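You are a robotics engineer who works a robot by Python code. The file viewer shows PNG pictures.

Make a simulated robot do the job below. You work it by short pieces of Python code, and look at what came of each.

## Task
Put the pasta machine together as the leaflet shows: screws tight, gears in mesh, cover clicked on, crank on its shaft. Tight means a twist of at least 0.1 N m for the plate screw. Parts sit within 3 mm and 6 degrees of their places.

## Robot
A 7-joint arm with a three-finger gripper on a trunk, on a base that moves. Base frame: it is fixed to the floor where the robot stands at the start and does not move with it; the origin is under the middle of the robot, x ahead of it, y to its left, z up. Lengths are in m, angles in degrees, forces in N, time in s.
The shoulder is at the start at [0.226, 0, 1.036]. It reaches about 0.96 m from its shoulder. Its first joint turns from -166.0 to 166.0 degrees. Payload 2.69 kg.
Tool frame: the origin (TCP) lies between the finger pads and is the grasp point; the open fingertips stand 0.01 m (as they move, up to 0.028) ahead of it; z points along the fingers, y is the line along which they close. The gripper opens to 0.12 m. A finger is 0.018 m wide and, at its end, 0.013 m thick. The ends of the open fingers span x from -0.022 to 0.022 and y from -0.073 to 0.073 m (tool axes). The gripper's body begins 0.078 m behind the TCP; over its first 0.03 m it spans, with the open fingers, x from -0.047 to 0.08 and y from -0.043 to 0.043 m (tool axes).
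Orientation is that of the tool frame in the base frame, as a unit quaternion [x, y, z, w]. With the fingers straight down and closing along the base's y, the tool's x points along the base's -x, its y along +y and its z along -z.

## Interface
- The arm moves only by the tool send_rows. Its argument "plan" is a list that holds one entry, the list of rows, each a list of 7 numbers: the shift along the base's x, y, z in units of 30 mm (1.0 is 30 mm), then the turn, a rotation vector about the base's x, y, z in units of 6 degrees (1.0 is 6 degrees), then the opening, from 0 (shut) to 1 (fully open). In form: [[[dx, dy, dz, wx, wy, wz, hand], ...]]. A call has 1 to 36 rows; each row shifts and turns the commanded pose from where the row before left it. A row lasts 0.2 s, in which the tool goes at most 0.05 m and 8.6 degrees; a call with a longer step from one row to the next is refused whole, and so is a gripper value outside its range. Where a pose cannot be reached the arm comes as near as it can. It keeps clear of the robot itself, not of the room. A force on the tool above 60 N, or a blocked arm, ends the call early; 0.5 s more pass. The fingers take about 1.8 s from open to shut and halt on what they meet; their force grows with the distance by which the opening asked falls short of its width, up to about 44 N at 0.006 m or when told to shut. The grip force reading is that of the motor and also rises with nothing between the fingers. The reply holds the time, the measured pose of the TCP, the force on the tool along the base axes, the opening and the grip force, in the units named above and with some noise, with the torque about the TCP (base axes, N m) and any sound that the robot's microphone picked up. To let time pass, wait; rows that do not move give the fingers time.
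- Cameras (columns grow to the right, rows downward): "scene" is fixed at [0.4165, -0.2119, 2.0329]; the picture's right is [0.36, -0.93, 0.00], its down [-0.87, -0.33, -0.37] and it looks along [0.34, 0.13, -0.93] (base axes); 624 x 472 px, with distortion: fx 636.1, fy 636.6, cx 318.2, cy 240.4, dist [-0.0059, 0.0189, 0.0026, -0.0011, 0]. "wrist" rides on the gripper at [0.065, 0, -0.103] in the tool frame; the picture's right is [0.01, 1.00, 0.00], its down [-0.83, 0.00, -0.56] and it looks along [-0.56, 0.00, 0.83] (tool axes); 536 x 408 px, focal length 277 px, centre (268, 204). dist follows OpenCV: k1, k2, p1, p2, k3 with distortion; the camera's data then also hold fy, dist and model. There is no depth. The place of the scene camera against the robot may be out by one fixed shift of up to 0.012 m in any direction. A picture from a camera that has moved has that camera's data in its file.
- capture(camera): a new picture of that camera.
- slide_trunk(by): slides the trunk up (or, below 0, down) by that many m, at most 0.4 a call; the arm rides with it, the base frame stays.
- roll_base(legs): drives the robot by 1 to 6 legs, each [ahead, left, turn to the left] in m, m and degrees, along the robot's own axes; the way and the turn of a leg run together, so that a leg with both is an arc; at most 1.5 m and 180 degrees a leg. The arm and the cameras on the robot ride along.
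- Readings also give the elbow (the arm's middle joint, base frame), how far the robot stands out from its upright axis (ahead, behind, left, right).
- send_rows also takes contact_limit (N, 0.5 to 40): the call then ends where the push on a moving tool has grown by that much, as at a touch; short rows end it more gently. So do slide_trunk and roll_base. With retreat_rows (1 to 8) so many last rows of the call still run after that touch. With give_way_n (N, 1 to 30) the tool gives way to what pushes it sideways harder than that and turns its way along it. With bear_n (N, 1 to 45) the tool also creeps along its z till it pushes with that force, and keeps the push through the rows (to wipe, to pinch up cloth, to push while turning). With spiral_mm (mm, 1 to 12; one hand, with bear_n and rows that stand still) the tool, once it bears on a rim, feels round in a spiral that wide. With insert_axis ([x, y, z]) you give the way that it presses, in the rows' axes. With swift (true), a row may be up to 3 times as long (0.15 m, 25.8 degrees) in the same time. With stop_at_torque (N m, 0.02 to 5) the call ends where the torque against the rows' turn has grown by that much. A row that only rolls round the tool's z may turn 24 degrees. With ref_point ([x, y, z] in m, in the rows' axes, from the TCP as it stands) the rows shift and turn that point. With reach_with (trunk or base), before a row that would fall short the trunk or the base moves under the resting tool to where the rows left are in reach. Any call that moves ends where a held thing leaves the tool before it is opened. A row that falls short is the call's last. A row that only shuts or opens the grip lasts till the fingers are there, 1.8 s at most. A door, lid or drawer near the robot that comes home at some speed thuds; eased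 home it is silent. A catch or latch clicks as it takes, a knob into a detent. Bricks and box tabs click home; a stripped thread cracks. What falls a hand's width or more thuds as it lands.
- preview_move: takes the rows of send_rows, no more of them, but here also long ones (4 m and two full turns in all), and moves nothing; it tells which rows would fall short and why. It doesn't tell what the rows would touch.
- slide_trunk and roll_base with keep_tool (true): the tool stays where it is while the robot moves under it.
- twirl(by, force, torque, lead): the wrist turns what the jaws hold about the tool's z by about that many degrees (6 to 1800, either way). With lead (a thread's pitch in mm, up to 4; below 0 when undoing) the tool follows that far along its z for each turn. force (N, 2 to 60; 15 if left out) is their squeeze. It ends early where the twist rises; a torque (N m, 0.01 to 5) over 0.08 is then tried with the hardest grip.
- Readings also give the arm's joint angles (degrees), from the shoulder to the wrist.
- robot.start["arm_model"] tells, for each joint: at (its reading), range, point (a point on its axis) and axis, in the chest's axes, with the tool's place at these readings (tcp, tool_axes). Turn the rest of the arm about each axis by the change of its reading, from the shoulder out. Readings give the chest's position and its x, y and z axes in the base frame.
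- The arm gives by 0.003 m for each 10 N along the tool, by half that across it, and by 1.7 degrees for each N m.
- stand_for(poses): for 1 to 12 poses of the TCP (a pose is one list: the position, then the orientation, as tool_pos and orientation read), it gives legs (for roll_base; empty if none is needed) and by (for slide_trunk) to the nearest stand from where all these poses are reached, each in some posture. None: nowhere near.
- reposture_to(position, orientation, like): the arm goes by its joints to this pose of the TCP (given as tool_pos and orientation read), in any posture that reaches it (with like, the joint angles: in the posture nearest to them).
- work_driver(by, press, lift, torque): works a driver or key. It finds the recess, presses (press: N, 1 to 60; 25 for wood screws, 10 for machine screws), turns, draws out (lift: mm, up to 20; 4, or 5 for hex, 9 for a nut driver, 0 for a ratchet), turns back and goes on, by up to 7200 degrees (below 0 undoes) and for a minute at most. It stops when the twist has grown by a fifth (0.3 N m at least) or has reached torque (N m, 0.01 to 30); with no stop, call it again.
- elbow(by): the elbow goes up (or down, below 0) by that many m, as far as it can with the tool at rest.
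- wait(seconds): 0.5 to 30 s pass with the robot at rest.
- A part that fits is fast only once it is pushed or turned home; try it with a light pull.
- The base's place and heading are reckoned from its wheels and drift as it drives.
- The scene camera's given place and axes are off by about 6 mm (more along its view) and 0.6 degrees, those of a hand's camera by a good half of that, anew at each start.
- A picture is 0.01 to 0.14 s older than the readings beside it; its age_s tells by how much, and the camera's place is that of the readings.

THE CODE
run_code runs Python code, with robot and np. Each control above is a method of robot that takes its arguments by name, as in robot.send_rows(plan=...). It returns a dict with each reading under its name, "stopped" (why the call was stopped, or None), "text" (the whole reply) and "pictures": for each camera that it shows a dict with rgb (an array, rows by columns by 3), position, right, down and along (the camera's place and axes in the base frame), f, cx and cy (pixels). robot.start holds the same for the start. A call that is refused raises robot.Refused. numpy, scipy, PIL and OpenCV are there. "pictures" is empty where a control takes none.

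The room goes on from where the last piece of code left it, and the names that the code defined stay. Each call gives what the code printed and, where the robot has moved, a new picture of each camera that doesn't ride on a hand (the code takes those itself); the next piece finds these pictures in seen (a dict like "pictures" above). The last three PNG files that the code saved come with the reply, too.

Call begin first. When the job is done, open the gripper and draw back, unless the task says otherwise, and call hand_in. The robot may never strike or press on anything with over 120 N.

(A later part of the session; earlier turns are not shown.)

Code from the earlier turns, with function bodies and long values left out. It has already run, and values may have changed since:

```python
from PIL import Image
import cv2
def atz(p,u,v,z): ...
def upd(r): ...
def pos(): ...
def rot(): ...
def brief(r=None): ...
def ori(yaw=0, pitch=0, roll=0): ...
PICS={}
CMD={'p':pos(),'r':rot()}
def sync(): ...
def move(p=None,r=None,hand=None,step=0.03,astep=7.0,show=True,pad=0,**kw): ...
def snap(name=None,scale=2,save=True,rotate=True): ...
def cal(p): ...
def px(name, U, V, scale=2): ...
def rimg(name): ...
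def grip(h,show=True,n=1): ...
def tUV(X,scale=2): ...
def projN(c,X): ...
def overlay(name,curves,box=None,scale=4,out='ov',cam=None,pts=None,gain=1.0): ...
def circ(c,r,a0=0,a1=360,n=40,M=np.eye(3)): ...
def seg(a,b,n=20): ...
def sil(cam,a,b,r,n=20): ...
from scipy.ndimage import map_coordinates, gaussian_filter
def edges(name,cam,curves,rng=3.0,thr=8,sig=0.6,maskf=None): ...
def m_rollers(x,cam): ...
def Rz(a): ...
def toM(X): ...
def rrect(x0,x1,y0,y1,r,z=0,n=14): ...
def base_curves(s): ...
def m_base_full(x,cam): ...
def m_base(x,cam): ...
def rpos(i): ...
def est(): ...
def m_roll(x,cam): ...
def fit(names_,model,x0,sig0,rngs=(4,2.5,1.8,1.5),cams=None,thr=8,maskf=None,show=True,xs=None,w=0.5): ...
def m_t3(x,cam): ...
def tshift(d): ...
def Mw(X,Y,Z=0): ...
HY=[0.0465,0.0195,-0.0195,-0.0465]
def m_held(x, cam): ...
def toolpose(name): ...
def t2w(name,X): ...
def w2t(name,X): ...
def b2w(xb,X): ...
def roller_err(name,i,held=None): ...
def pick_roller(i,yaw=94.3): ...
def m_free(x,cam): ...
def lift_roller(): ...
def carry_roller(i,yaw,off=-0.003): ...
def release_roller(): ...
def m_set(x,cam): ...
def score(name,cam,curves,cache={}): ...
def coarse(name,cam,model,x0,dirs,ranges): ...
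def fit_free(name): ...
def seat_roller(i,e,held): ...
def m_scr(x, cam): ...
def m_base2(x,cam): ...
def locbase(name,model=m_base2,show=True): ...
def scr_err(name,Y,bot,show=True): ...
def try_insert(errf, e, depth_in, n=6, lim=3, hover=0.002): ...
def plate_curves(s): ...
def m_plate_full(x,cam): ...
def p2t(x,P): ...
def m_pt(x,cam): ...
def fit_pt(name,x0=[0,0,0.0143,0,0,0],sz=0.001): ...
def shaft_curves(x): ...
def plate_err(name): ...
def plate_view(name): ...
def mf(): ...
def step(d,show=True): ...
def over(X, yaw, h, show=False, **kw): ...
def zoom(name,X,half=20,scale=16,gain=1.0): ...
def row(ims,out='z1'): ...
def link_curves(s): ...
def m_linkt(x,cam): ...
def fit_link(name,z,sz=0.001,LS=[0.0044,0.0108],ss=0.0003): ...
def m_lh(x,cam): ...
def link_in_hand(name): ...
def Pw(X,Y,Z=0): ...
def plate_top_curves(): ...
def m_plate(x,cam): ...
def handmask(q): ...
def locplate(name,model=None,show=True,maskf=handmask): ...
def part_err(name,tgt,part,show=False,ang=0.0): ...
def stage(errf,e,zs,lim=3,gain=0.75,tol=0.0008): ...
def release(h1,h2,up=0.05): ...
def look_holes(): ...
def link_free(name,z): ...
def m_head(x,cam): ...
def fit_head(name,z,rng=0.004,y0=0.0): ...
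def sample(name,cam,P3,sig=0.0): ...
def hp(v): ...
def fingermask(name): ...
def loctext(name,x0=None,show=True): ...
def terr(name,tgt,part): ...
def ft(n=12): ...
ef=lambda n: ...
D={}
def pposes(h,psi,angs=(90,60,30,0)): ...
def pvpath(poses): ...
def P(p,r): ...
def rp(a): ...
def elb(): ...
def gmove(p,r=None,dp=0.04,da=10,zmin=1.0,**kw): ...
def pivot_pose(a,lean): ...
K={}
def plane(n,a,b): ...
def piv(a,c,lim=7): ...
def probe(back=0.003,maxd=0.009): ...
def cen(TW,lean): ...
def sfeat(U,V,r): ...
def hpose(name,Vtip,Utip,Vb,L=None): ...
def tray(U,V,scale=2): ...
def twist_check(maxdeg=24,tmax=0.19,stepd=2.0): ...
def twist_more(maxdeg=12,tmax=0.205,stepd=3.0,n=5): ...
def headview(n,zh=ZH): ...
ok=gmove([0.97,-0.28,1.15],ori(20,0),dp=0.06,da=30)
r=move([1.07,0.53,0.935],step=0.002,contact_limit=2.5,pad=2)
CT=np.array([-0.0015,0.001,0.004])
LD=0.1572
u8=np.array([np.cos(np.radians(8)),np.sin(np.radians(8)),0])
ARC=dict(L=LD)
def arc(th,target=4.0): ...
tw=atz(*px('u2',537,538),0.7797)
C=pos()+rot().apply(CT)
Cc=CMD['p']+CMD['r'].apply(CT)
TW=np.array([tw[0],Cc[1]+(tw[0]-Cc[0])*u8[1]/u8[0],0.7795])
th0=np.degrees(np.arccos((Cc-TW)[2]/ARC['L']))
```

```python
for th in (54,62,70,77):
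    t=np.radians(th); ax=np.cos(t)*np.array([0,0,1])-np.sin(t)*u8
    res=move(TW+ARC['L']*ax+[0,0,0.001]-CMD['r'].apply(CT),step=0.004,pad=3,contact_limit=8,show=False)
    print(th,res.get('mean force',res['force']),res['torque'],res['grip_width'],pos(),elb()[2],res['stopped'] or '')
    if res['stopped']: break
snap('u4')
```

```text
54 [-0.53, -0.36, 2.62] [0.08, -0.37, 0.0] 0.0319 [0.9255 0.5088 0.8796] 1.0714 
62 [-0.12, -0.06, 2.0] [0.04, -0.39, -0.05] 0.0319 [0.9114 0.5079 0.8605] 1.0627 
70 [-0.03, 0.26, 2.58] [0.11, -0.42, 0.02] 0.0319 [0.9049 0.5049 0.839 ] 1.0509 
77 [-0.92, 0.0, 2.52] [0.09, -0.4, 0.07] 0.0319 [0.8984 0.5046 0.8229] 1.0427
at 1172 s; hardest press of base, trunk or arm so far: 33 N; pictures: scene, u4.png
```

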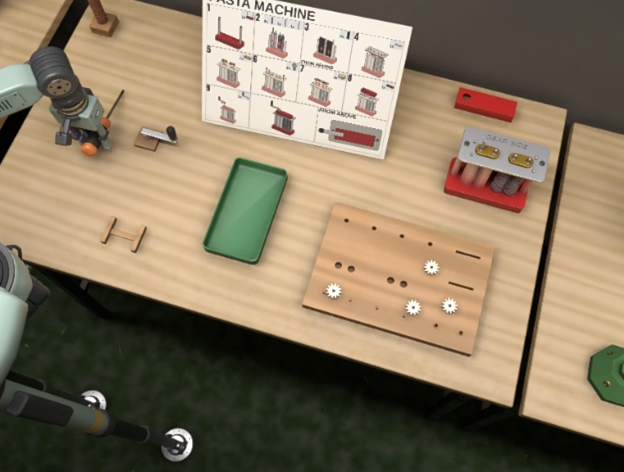

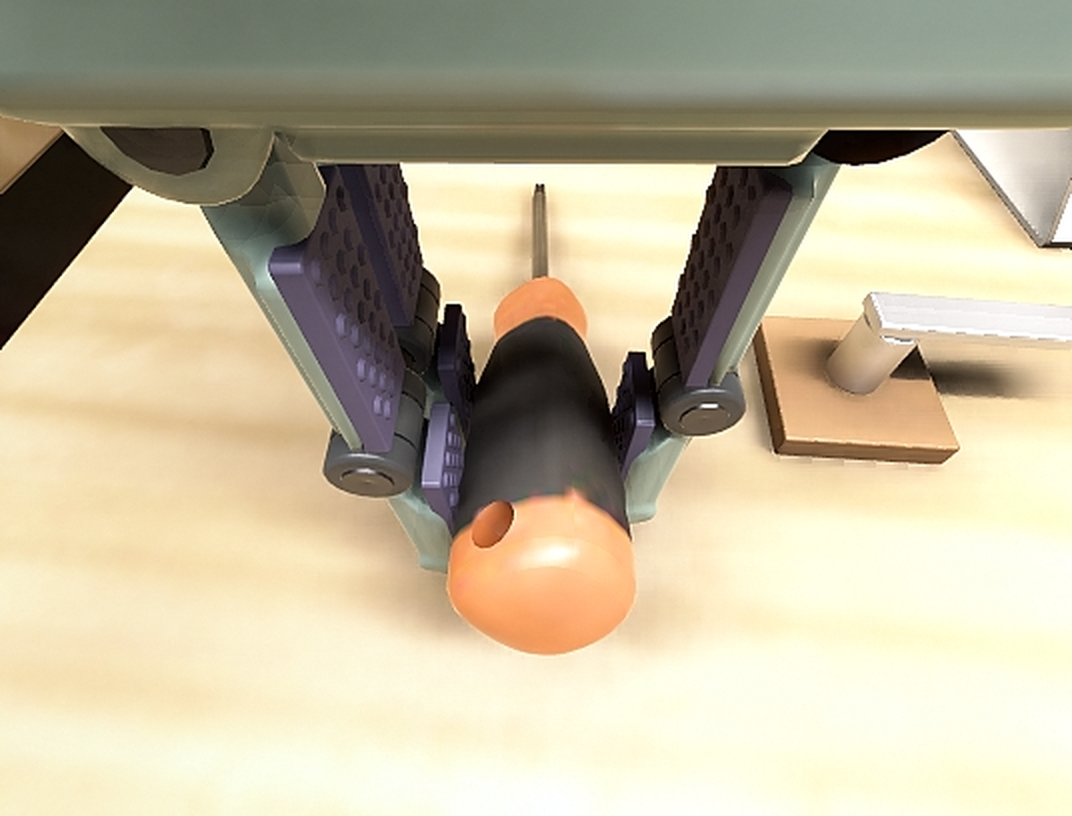

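```python
move(CMD['p']+[0,0,0.04],step=0.01,show=False)
gmove([1.05,0.48,0.90],ori(4.5,0),dp=0.06)
gmove([1.053,0.384,0.89],dp=0.06,contact_limit=4)
gmove([1.053,0.384,0.83],dp=0.06,step=0.008,contact_limit=4,pad=1); snap('u5')
r=move([1.053,0.384,0.8095],step=0.002,contact_limit=6,pad=3); snap('u6')
```

```text
t1176 p [1.0539 0.4799 0.8986] z [-0.002  0.012 -1.   ] yaw 4.6 F [0.3, -0.2, -0.7] T [0.02, 0.01, 0.03] w 0.0319 ff 42.9 J [-54.6, 97.9, 83.8, 85.9, 82.9, 97.1, 142.0] | None ["joints allow a turn about the tool's z of: [30.0, -320.0]", 'hardest press of base, trunk or arm so far: 33 N', 'stops so far: 1']
elbow [0.7349 0.6443 1.0863]
t1180 p [1.052  0.382  0.8888] z [-0.002  0.012 -1.   ] yaw 4.6 F [0.6, 0.0, 0.3] T [0.01, 0.01, 0.0] w 0.0319 ff 43.2 J [-46.1, 97.9, 84.8, 88.7, 82.6, 95.8, 130.8] | None ["joints allow a turn about the tool's z of: [40.0, -310.0]", 'hardest press of base, trunk or arm so far: 33 N', 'stops so far: 1']
elbow [0.7741 0.6051 1.0877]
t1183 p [1.053  0.3836 0.8299] z [-0.     0.012 -1.   ] yaw 4.6 F [0.2, 0.1, -1.6] T [0.01, 0.02, -0.03] w 0.0319 ff 42.7 J [-46.6, 93.3, 88.4, 90.3, 87.0, 92.1, 130.4] | None ["joints allow a turn about the tool's z of: [40.0, -300.0]", 'hardest press of base, trunk or arm so far: 33 N', 'stops so far: 1']
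elbow [0.7727 0.6107 1.0514]
t1186 p [1.0524 0.3829 0.8106] z [ 0.008  0.008 -1.   ] yaw 4.6 F [0.0, -0.4, 1.9] T [0.0, -0.46, -0.05] w 0.0319 ff 43.0 J [-46.8, 91.9, 89.8, 90.7, 88.7, 90.2, 130.3] | None ['mean force: [-1.11, -0.41, 2.54]', "joints allow a turn about the tool's z of: [40.0, -300.0]", 'hardest press of base, trunk or arm so far: 33 N', 'stops so far: 1']
at 1186 s; hardest press of base, trunk or arm so far: 33 N; pictures: scene, u5.png, u6.png
```

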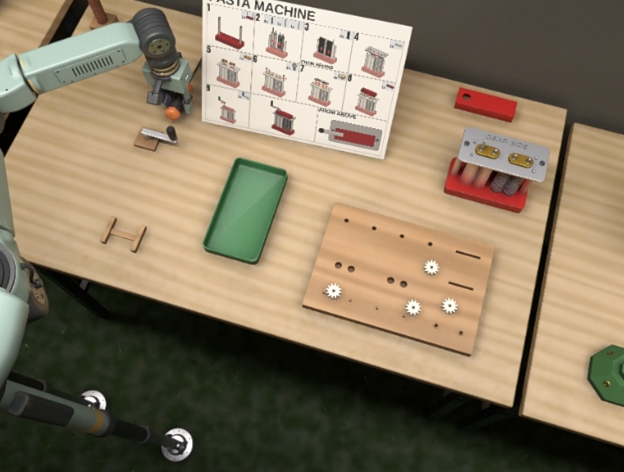

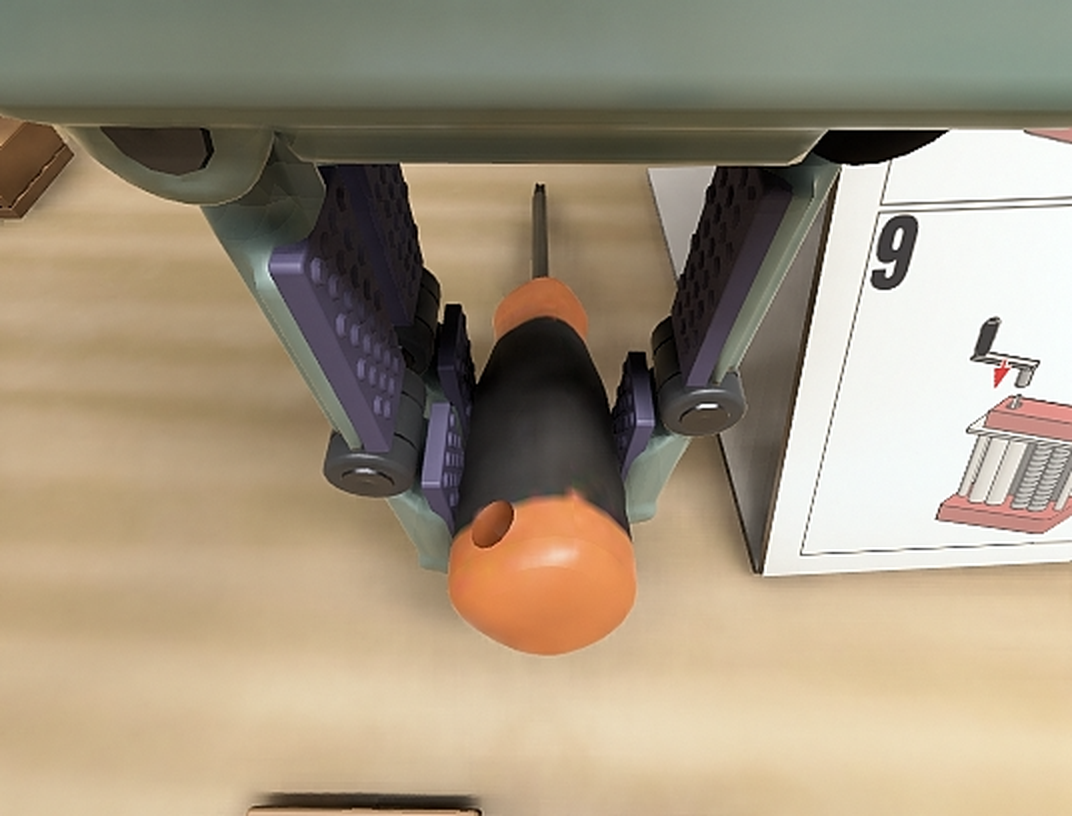

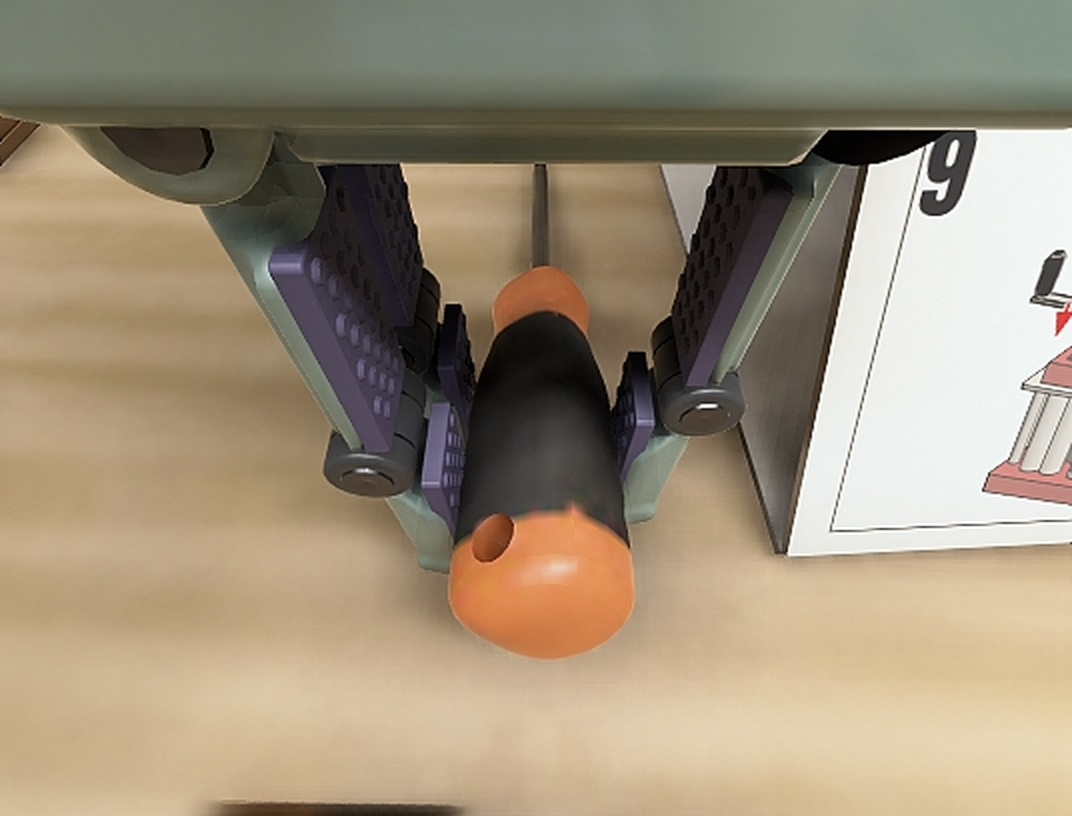

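```python
step([0,0,-0.0015])
r=grip(0.31,n=4); print([l for l in r['text'].split('\n') if 'ound' in l]); snap('u7')
grip(0.45,n=3)
move(CMD['p']+[0,0,0.03],step=0.008,show=False); move(CMD['p']+[-0.01,0.005,0.06],step=0.02,pad=2); snap('u8')
```

```text
p [1.053  0.3829 0.8079] F [-1.06 -0.12  2.54] T [0.01, -0.48, -0.05] 
t1188 p [1.0531 0.3831 0.8075] z [-0.002  0.004 -1.   ] yaw 4.7 F [0.9, 1.0, 1.2] T [-0.01, 0.0, 0.03] w 0.037 ff 0.0 J [-46.7, 91.7, 89.9, 90.3, 88.5, 90.2, 130.5] | None ['mean force: [0.11, 0.71, 2.03]', "joints allow a turn about the tool's z of: [40.0, -300.0]", 'hardest press of base, trunk or arm so far: 33 N', 'stops so far: 1']
[]
t1190 p [1.0523 0.3828 0.8081] z [-0.002  0.004 -1.   ] yaw 4.7 F [0.3, -0.2, 1.2] T [-0.04, 0.01, 0.02] w 0.0538 ff 0.1 J [-46.7, 91.6, 89.9, 90.3, 88.5, 90.2, 130.5] | None ['mean force: [-0.05, -0.15, 1.1]', "joints allow a turn about the tool's z of: [40.0, -300.0]", 'hardest press of base, trunk or arm so far: 33 N', 'stops so far: 1']
t1192 p [1.0436 0.3882 0.8985] z [-0.     0.004 -1.   ] yaw 4.7 F [-0.5, -0.1, 0.0] T [0.02, -0.06, 0.01] w 0.0538 ff 0.0 J [-47.9, 98.3, 83.4, 90.4, 81.8, 96.5, 130.6] | None ['mean force: [-0.4, 0.34, 0.28]', "joints allow a turn about the tool's z of: [40.0, -310.0]", 'hardest press of base, trunk or arm so far: 33 N', 'stops so far: 1']
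at 1192 s; hardest press of base, trunk or arm so far: 33 N; pictures: scene, u7.png, u8.png
```

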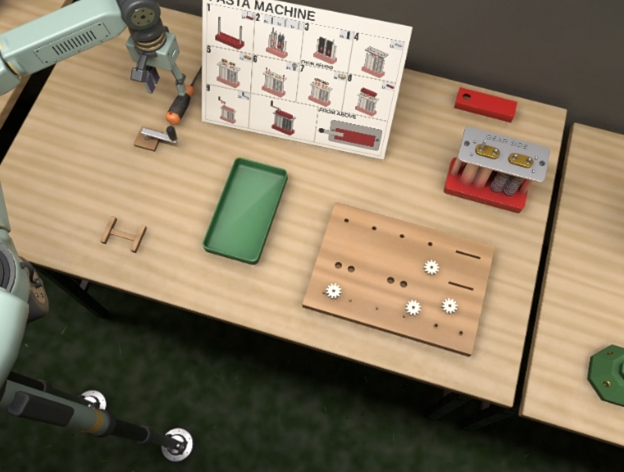

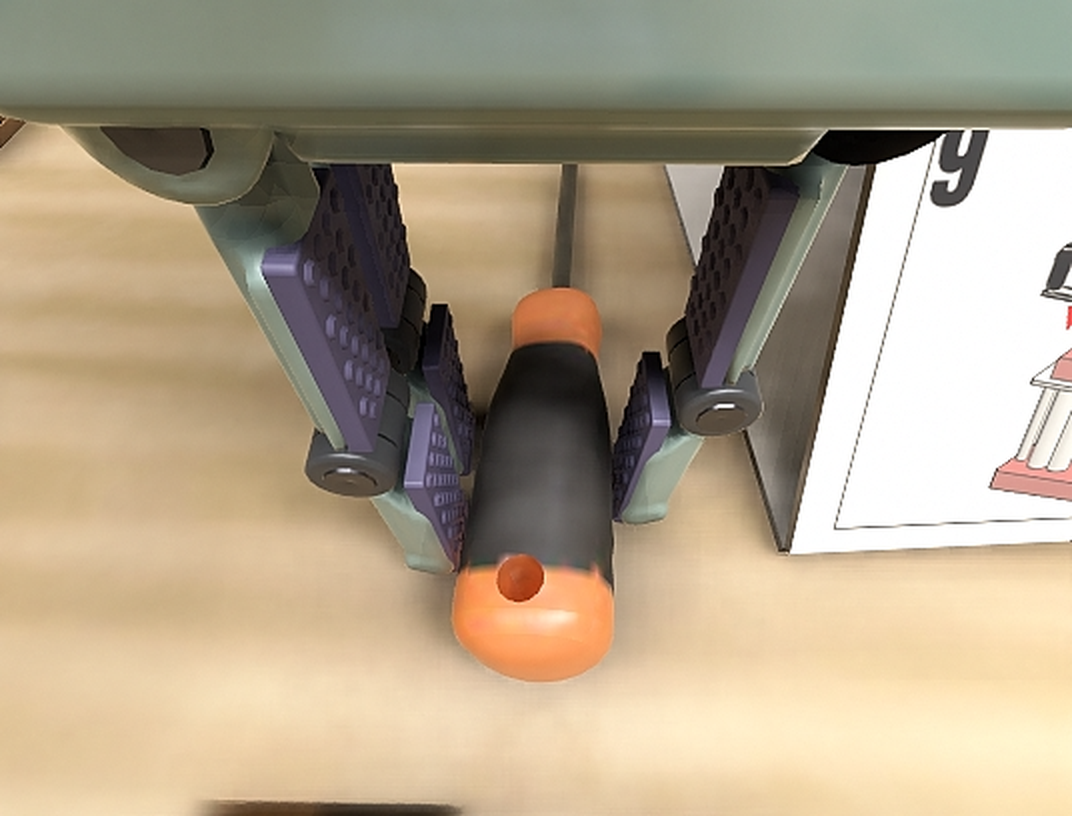

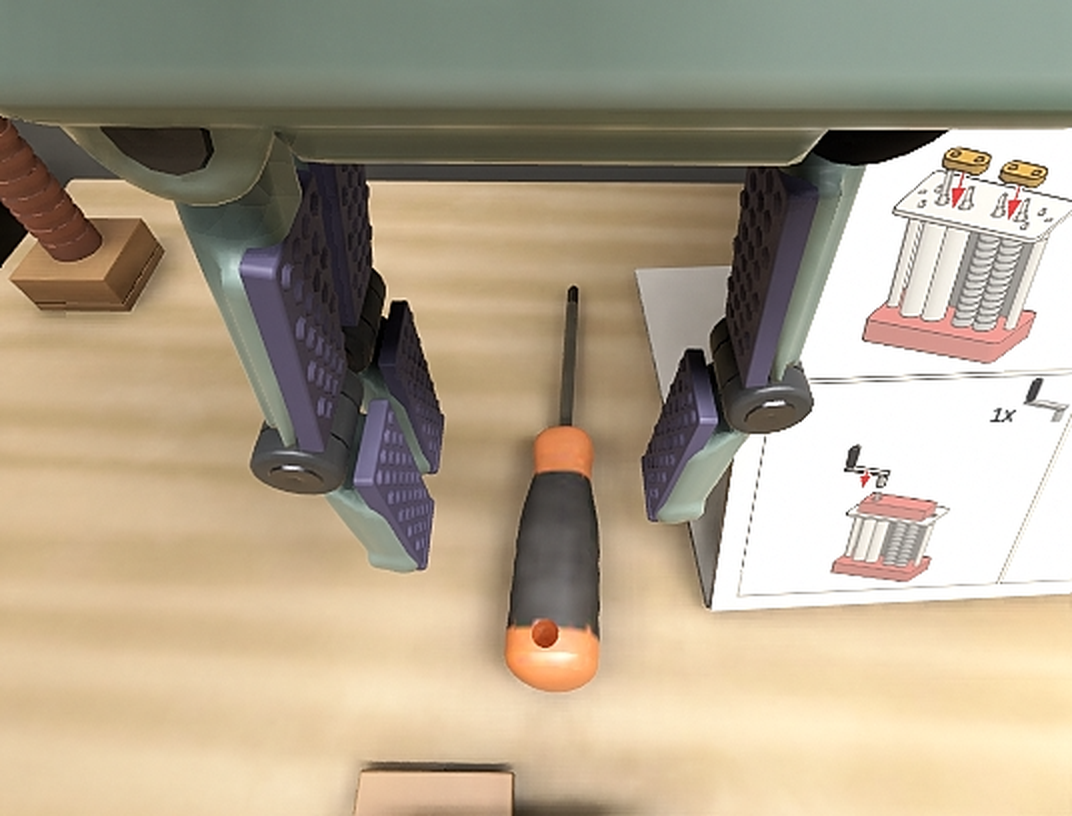

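```python
gmove([0.93,0.38,1.08],ori(20,0),dp=0.08,da=30,hand=0.6)
r=upd(robot.roll_base(legs=[[0.012,-0.64,0],[0.035,0,0]])); sync(); brief(); print(r['robot x, y, heading'],elb())
```

```text
t1195 p [0.9306 0.3829 1.0767] z [-0.002  0.002 -1.   ] yaw 20.1 F [0.6, -0.1, 0.1] T [0.0, 0.04, -0.02] w 0.0717 ff 0.2 J [-57.3, 112.7, 65.4, 99.7, 62.0, 108.5, 106.7] | None ["joints allow a turn about the tool's z of: [60.0, -280.0]", 'hardest press of base, trunk or arm so far: 33 N', 'stops so far: 1']
elbow [0.7039 0.6349 1.1814]
t1201 p [ 0.9715 -0.2638  1.0759] z [-0.004  0.001 -1.   ] yaw 20.9 F [0.0, -0.7, -0.2] T [0.02, 0.05, -0.02] w 0.0717 ff 0.1 J [-57.2, 112.7, 65.4, 99.7, 61.9, 108.5, 106.7] | None ['hardest press of base, trunk or arm so far: 33 N', 'stops so far: 1']
[0.3106, -0.2727, -0.2] [ 0.7383 -0.0182  1.1819]
at 1201 s; hardest press of base, trunk or arm so far: 33 N; pictures: scene
```

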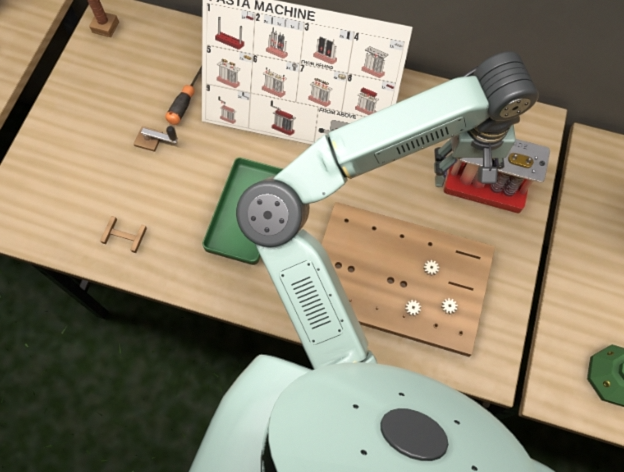

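```python
gmove([1.10,-0.34,1.02],ori(4.3,0),dp=0.08,da=30,hand=1.0,pad=2); snap('v1')
gmove([1.145,-0.335,1.0],ori(4.3,0),dp=0.08,pad=2); snap('v2')
gmove([1.112,-0.32,1.01],ori(94.3,0),dp=0.08,da=30,pad=2); snap('v3')
```

```text
t1204 p [ 1.0985 -0.3388  1.0207] z [-0.002 -0.002 -1.   ] yaw 4.5 F [0.7, 0.3, 0.1] T [-0.02, -0.01, 0.01] w 0.1196 ff 0.0 J [-34.0, 108.2, 77.9, 76.1, 74.6, 105.6, 129.1] | None ['mean force: [0.84, -0.42, 0.06]', "joints allow a turn about the tool's z of: [40.0, -300.0]", 'hardest press of base, trunk or arm so far: 33 N', 'stops so far: 1']
elbow [ 0.8372 -0.1138  1.1536]
t1205 p [ 1.1443 -0.3341  1.    ] z [-0.002 -0.002 -1.   ] yaw 4.5 F [-0.8, -1.1, -0.9] T [-0.02, -0.01, 0.0] w 0.1196 ff 0.0 J [-28.7, 106.5, 81.3, 65.2, 78.2, 104.5, 136.0] | None ['mean force: [0.71, 0.15, 0.21]', "joints allow a turn about the tool's z of: [30.0, -310.0]", 'hardest press of base, trunk or arm so far: 33 N', 'stops so far: 1']
elbow [ 0.8561 -0.1391  1.1398]
t1210 p [ 1.1111 -0.3195  1.0122] z [-0.     0.003 -1.   ] yaw 94.5 F [-0.6, 0.3, 0.8] T [0.0, 0.01, 0.03] w 0.1196 ff 0.0 J [-35.4, 111.8, 84.5, 74.3, 70.3, 100.9, 43.5] | None ['mean force: [-0.23, -0.53, 0.18]', "joints allow a turn about the tool's z of: [130.0, -220.0]", 'hardest press of base, trunk or arm so far: 33 N', 'stops so far: 1']
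elbow [ 0.8285 -0.1089  1.1685]
at 1210 s; hardest press of base, trunk or arm so far: 33 N; pictures: scene, v1.png, v2.png, v3.png
```

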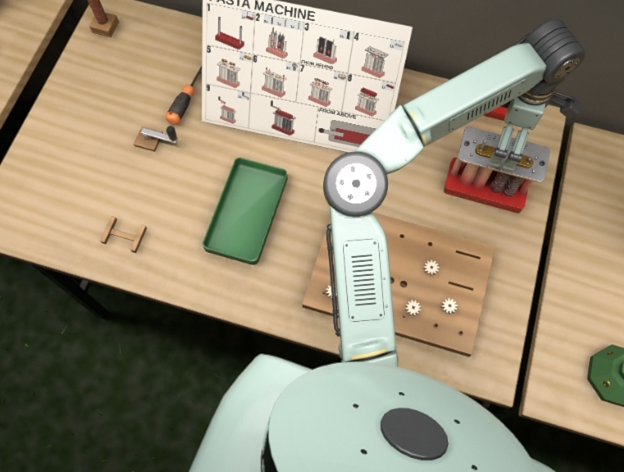

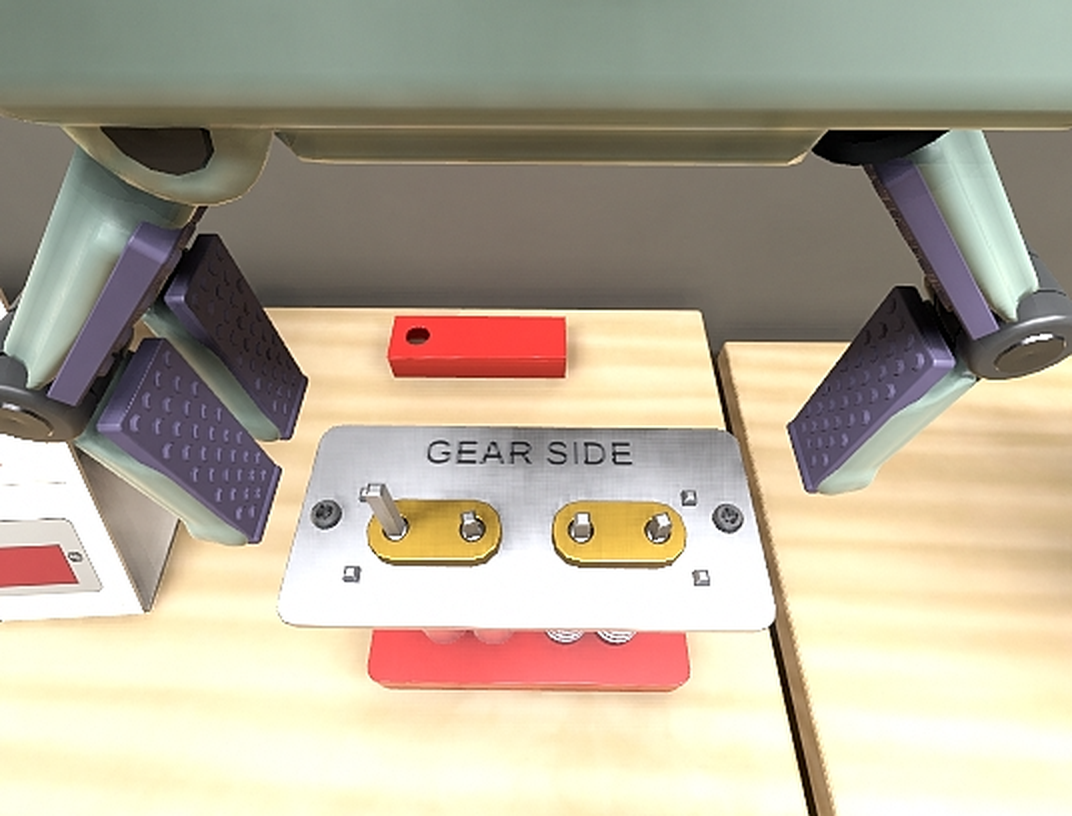

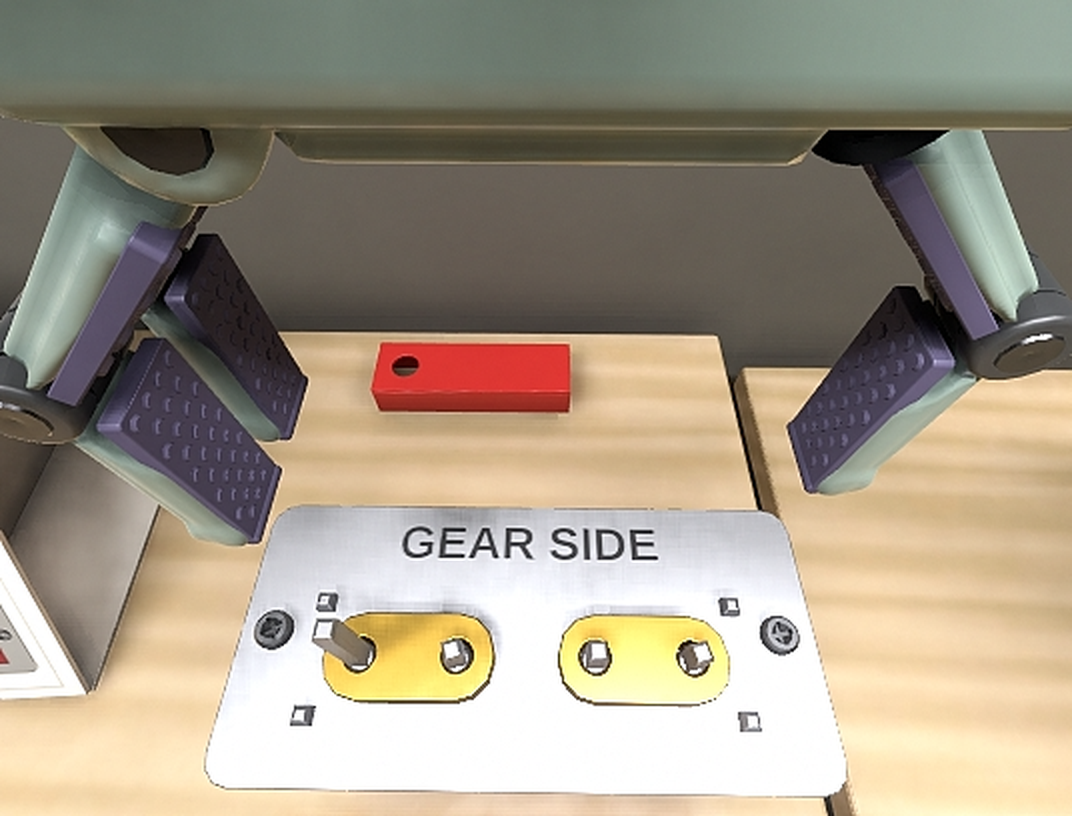

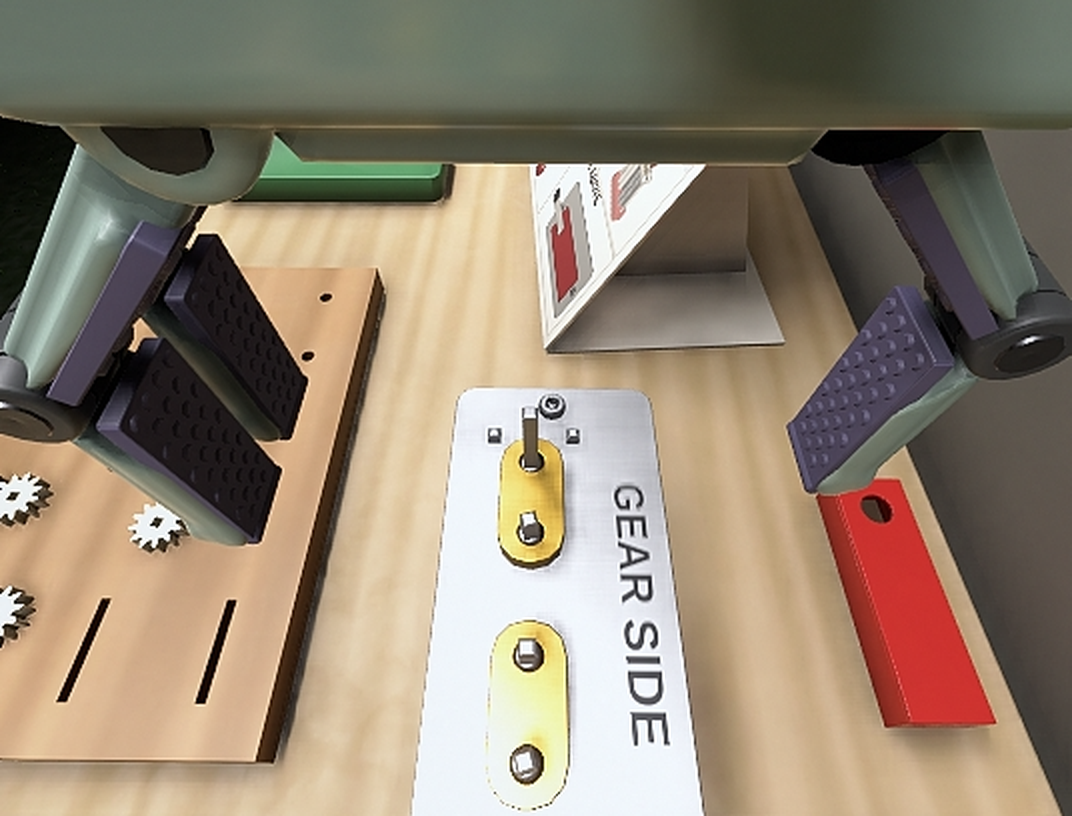

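```python
a=atz(*px('v2',273,629),0.933); b=atz(*px('v2',780,635),0.933); print(a,b,np.linalg.norm(a-b))
PY=np.arctan2(-(a-b)[0],(a-b)[1]); PO=np.r_[((a+b)/2)[:2]-0.008*np.array([np.cos(PY),np.sin(PY)])-[0.0016,0],0.9294]; print(PO,PY)
XT={}
for n in ('v1','v2','v3'):
    XT[n],c=loctext(n)
PO=XT['v3'][:3].copy(); PO[2]=0.9294; PY=float(np.mean([XT[n][3] for n in XT])); print(PO,PY)
def rect(name,xb,X,Y,Z,half=0.009,n=240):
    # view from above, machine +X up, +Y left
    g=np.linspace(half,-half,n); XX,YY=np.meshgrid(g,g,indexing='ij')
    P3=np.c_[XX.ravel()+X,YY.ravel()+Y,np.full(n*n,Z)]@Rz(xb[3]).T+xb[:3]
    q=projN(cal(PICS[name]),P3); a=rimg(name)
    return np.clip(np.dstack([map_coordinates(a[...,k],[q[:,1]-.5,q[:,0]-.5],order=3,mode='nearest').reshape(n,n) for k in range(3)]),0,255).astype(np.uint8)
def drawsq(im,ang,side,half,col=(0,255,0),c=(0,0)):
    n=im.shape[0]; t=np.radians(ang)
    P2=np.array([[1,1],[1,-1],[-1,-1],[-1,1]])*side/2@np.array([[np.cos(t),np.sin(t)],[-np.sin(t),np.cos(t)]])+c
    q=np.c_[(half-P2[:,1]),(half-P2[:,0])]/(2*half)*(n-1)
    im=np.ascontiguousarray(im); cv2.polylines(im,[np.round(q*16).astype(np.int32)],True,col,1,cv2.LINE_AA,4); return im
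ZS=[0.039,0.0175,0.0175,0.0175]; A0=[0,15,0,15]
Image.fromarray(np.vstack([np.hstack([drawsq(rect(n,XT[n],0,HY[i],ZS[i],n=300),A0[i],0.009,0.009) for i in range(4)]) for n in ('v1','v2','v3')])).save('ov.png')
```

```text
[ 1.1116 -0.2585  0.933 ] [ 1.1226 -0.4058  0.933 ] 0.14769434202352527
[ 1.1075 -0.3328  0.9294] 0.07468360369630937
text [1109.9 -333.8  929.4   74.5    0.     0. ] ncc 0.88 vis 1.00
text [1110.2 -333.5  929.4   74.5    0.     0. ] ncc 0.98 vis 1.00
text [1109.8 -333.3  929.8   73.8    0.     0. ] ncc 0.97 vis 1.00
[ 1.1098 -0.3333  0.9294] 0.07428118742649066
at 1210 s; hardest press of base, trunk or arm so far: 33 N; pictures: ov.png
```

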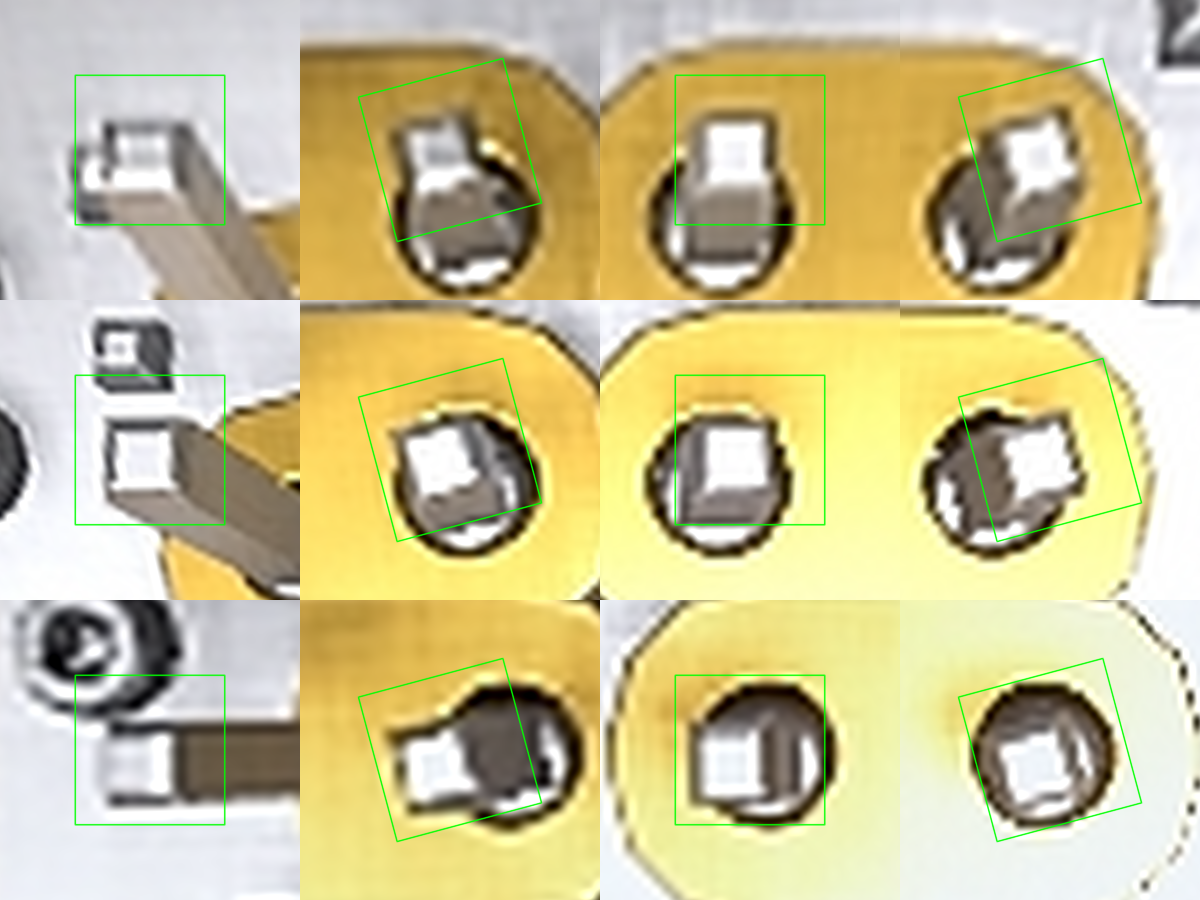

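```python
SH=[np.array([-0.0006,HY[i]+(0.0005 if i==0 else 0.00085),ZS[i]]) for i in range(4)]
gmove([1.05,-0.31,1.03],dp=0.08,hand=0.5)
gmove([0.93,-0.29,1.0],dp=0.08)
gmove([0.885,-0.275,0.88],ori(94.3,0),dp=0.05,pad=2); snap('g1')
def gearfit(name,c0,z,tool=False,show=True):
    # rectify on the top face, fit centre and 12-fold phase; hole 4-fold phase
    half=0.022;n=440
    xb=np.array([c0[0],c0[1],z,0,0,0]); im=rect(name,xb,0,0,0,half,n).astype(float)
    b=im.min(2); thr=(np.percentile(b,95)+np.median(np.r_[b[0],b[-1],b[:,0],b[:,-1]]))/2; thr=max(thr,np.percentile(b,95)-45)
    m=(b>thr).astype(np.uint8); nl,lab,st,ce=cv2.connectedComponentsWithStats(m); k=1+np.argmax(st[1:,4]); m=(lab==k).astype(np.uint8)
    cs,hi=cv2.findContours(m,cv2.RETR_CCOMP,cv2.CHAIN_APPROX_NONE); cs=sorted(cs,key=cv2.contourArea)[::-1]
    full=np.zeros_like(m); cv2.drawContours(full,cs[:1],-1,1,-1)
    g=np.linspace(half,-half,n); XX,YY=np.meshgrid(g,g,indexing='ij'); Z=XX+1j*YY
    c=Z[full>0].mean(); d=Z[full>0]-c; ph=np.degrees(np.angle(((d/abs(d))**12)[abs(d)>0.012].sum()))/12
    hm=np.zeros_like(m); cv2.drawContours(hm,cs[1:2],-1,1,-1); hc=Z[hm>0].mean(); dh=Z[hm>0]-hc
    ah=(np.degrees(np.angle(-(dh**4).sum()))/4)
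    ang=ph+30*np.round((ah-ph)/30)
    if show: print(name,'centre',np.round([c0[0]+c.real,c0[1]+c.imag],4),'hole off mm %.2f %.2f'%((hc-c).real*1000,(hc-c).imag*1000),'teeth %.1f hole %.1f -> %.1f'%(ph,ah,ang),'rmax %.1f side %.1f'%(abs(d).max()*1000,np.sqrt(hm.sum())*0.1))
    out=drawsq(im.astype(np.uint8),ang,0.008,half,c=(c.real,c.imag))
    return np.array([c0[0]+c.real,c0[1]+c.imag,z]),ang,out
gA0=atz(*px('g1',536,520),0.8125)
```

```text
t1211 p [ 1.0501 -0.3106  1.0323] z [ 0.004  0.002 -1.   ] yaw 94.5 F [-0.6, -0.1, -0.2] T [0.0, 0.0, 0.0] w 0.0599 ff 0.6 J [-44.8, 114.1, 78.8, 88.2, 66.0, 101.0, 37.1] | None ["joints allow a turn about the tool's z of: [140.0, -210.0]", 'hardest press of base, trunk or arm so far: 33 N', 'stops so far: 1']
elbow [ 0.7926 -0.0687  1.1854]
t1213 p [ 0.928 -0.29   1.   ] z [ 0.004  0.002 -1.   ] yaw 94.5 F [-0.2, 0.5, -0.3] T [-0.01, -0.01, -0.01] w 0.0599 ff 0.1 J [-62.2, 113.2, 70.8, 115.8, 60.9, 95.8, 26.2] | None ["joints allow a turn about the tool's z of: [150.0, -200.0]", 'hardest press of base, trunk or arm so far: 33 N', 'stops so far: 1']
elbow [ 0.719  -0.0006  1.1846]
t1216 p [ 0.8832 -0.2759  0.8816] z [-0.001  0.001 -1.   ] yaw 94.4 F [-0.2, -0.2, 0.2] T [0.01, -0.01, -0.03] w 0.0599 ff 0.0 J [-68.3, 105.6, 81.4, 132.1, 72.7, 85.9, 20.9] | None ['mean force: [-0.27, 0.01, -0.68]', "joints allow a turn about the tool's z of: [150.0, -100.0]", 'hardest press of base, trunk or arm so far: 33 N', 'stops so far: 1']
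elbow [0.7002 0.0335 1.1316]
at 1216 s; hardest press of base, trunk or arm so far: 33 N; pictures: scene, g1.png
```

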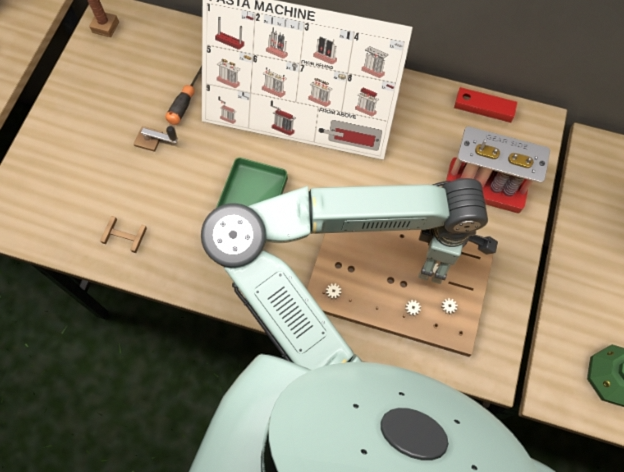

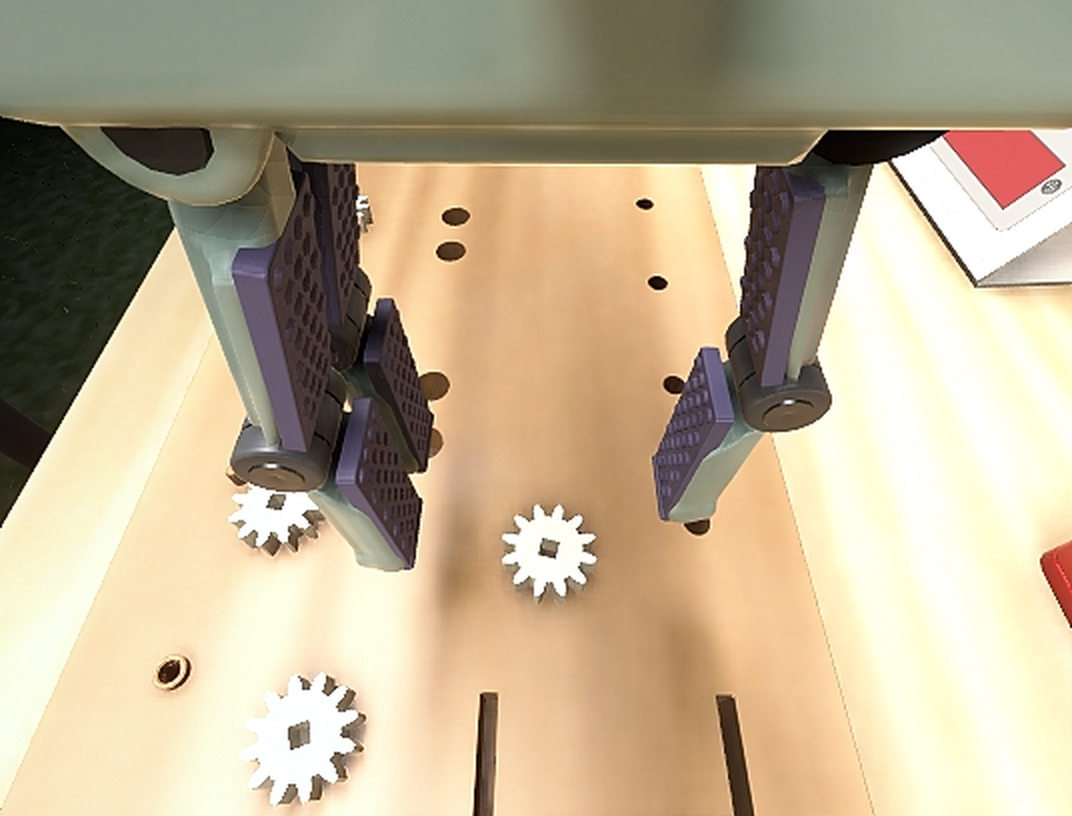

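```python
ZG=0.8120
G={}
outs=[]
for k,(U,V) in dict(A=(549,549),B=(301,735)).items():
    c,a,o=gearfit('g1',atz(*px('g1',U,V),ZG),ZG); G[k]=(c,a); outs.append(o)
for n,k in (('k7','C'),('k4','D'),('k9','D')):
    c,a,o=gearfit(n,K['g'+k],ZG); outs.append(o)
Image.fromarray(np.hstack(outs)).resize((1650,330)).save('ov.png')
```

```text
g1 centre [ 0.886  -0.2769] hole off mm 0.01 0.09 teeth -10.0 hole -9.7 -> -10.0 rmax 15.5 side 6.3
g1 centre [ 0.8228 -0.334 ] hole off mm 0.10 0.05 teeth -6.2 hole 23.9 -> 23.8 rmax 15.7 side 6.2
k7 centre [ 0.7943 -0.2629] hole off mm -0.02 0.08 teeth -1.0 hole -1.0 -> -1.0 rmax 15.6 side 6.1
k4 centre [ 0.7698 -0.1062] hole off mm -0.05 -0.03 teeth 7.6 hole 11.4 -> 7.6 rmax 16.2 side 6.0
k9 centre [ 0.7699 -0.1051] hole off mm 0.05 -0.03 teeth 7.3 hole 7.6 -> 7.3 rmax 15.8 side 6.1
at 1216 s; hardest press of base, trunk or arm so far: 33 N; pictures: ov.png
```

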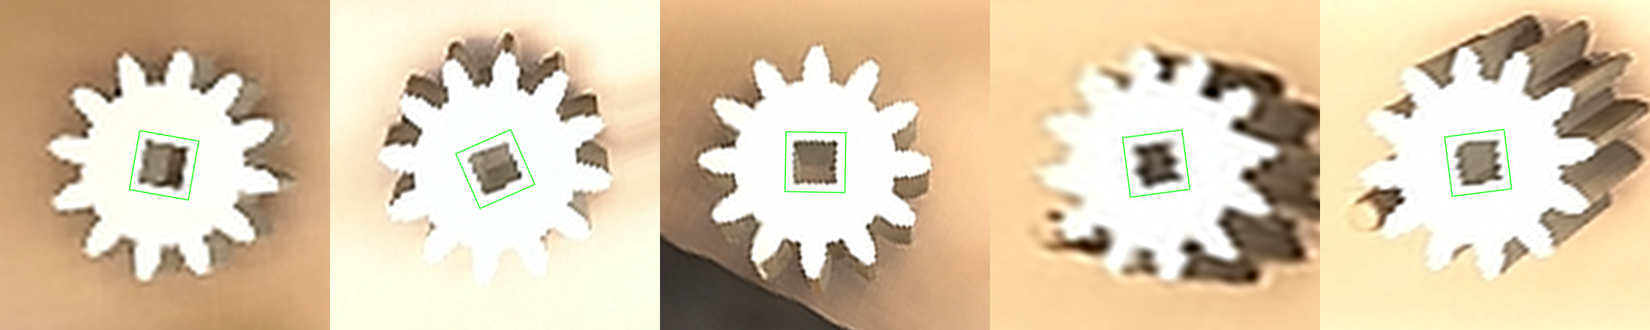

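```python
def pick_gear(c,ang,yaw0,name,zb=0.8338):
    yaw=ang+90*np.round((yaw0-ang)/90); r=ori(yaw,0)
    p=np.r_[c[:2],0.86]-r.apply([0,0.001,0])
    if not gmove(p,r,dp=0.05,da=30,hand=0.36,pad=2): return
    for k in range(2):
        snap(name,save=False); c2,a2,o=gearfit(name,c,ZG)
        e=c2-t2w(name,[0,0.001,0.048]); print('err',(e*1000).round(1))
        if np.hypot(e[0],e[1])<0.0008: break
        move(CMD['p']+[0.8*e[0],0.8*e[1],0],pad=2,show=False)
    move(np.r_[CMD['p'][:2],0.843],step=0.006,contact_limit=3,show=False)
    res=move(np.r_[CMD['p'][:2],zb],step=0.002,contact_limit=3,pad=2)
    snap(name); c2,a2,o=gearfit(name,c,ZG); print('in tool',w2t(name,c2))
    return c2
c2=pick_gear(*G['A'],90,'g2')
```

```text
t1217 p [ 0.8866 -0.2789  0.8614] z [-0.001  0.002 -1.   ] yaw 80.2 F [-0.5, -0.4, -0.5] T [-0.02, -0.02, 0.02] w 0.0428 ff 0.0 J [-66.9, 102.9, 83.8, 132.0, 76.2, 86.0, 34.2] | None ['mean force: [0.05, -0.21, -0.56]', "joints allow a turn about the tool's z of: [140.0, -210.0]", 'hardest press of base, trunk or arm so far: 33 N', 'stops so far: 1']
elbow [0.7099 0.0346 1.1161]
g2 centre [ 0.8857 -0.2772] hole off mm -0.06 0.15 teeth -10.0 hole -9.7 -> -10.0 rmax 15.4 side 6.2
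err [ 0.1  1.3 -1.3]
g2 centre [ 0.886 -0.277] hole off mm 0.08 0.12 teeth -10.0 hole -9.3 -> -10.0 rmax 15.5 side 6.2
err [ 0.8  0.1 -2.1]
t1220 p [ 0.8856 -0.2769  0.8352] z [-0.003  0.003 -1.   ] yaw 80.2 F [-0.1, -0.1, -0.3] T [-0.03, 0.01, -0.01] w 0.0428 ff 0.1 J [-66.6, 101.3, 87.8, 132.9, 80.1, 84.0, 33.5] | None ['mean force: [-0.08, -0.19, 0.29]', "joints allow a turn about the tool's z of: [140.0, -210.0]", 'hardest press of base, trunk or arm so far: 33 N', 'stops so far: 1']
g2 centre [ 0.8852 -0.2764] hole off mm 0.09 0.19 teeth -10.1 hole -9.9 -> -10.1 rmax 15.5 side 6.2
in tool [-0.0007  0.0005  0.0233]
at 1220 s; hardest press of base, trunk or arm so far: 33 N; pictures: scene, g2.png
```

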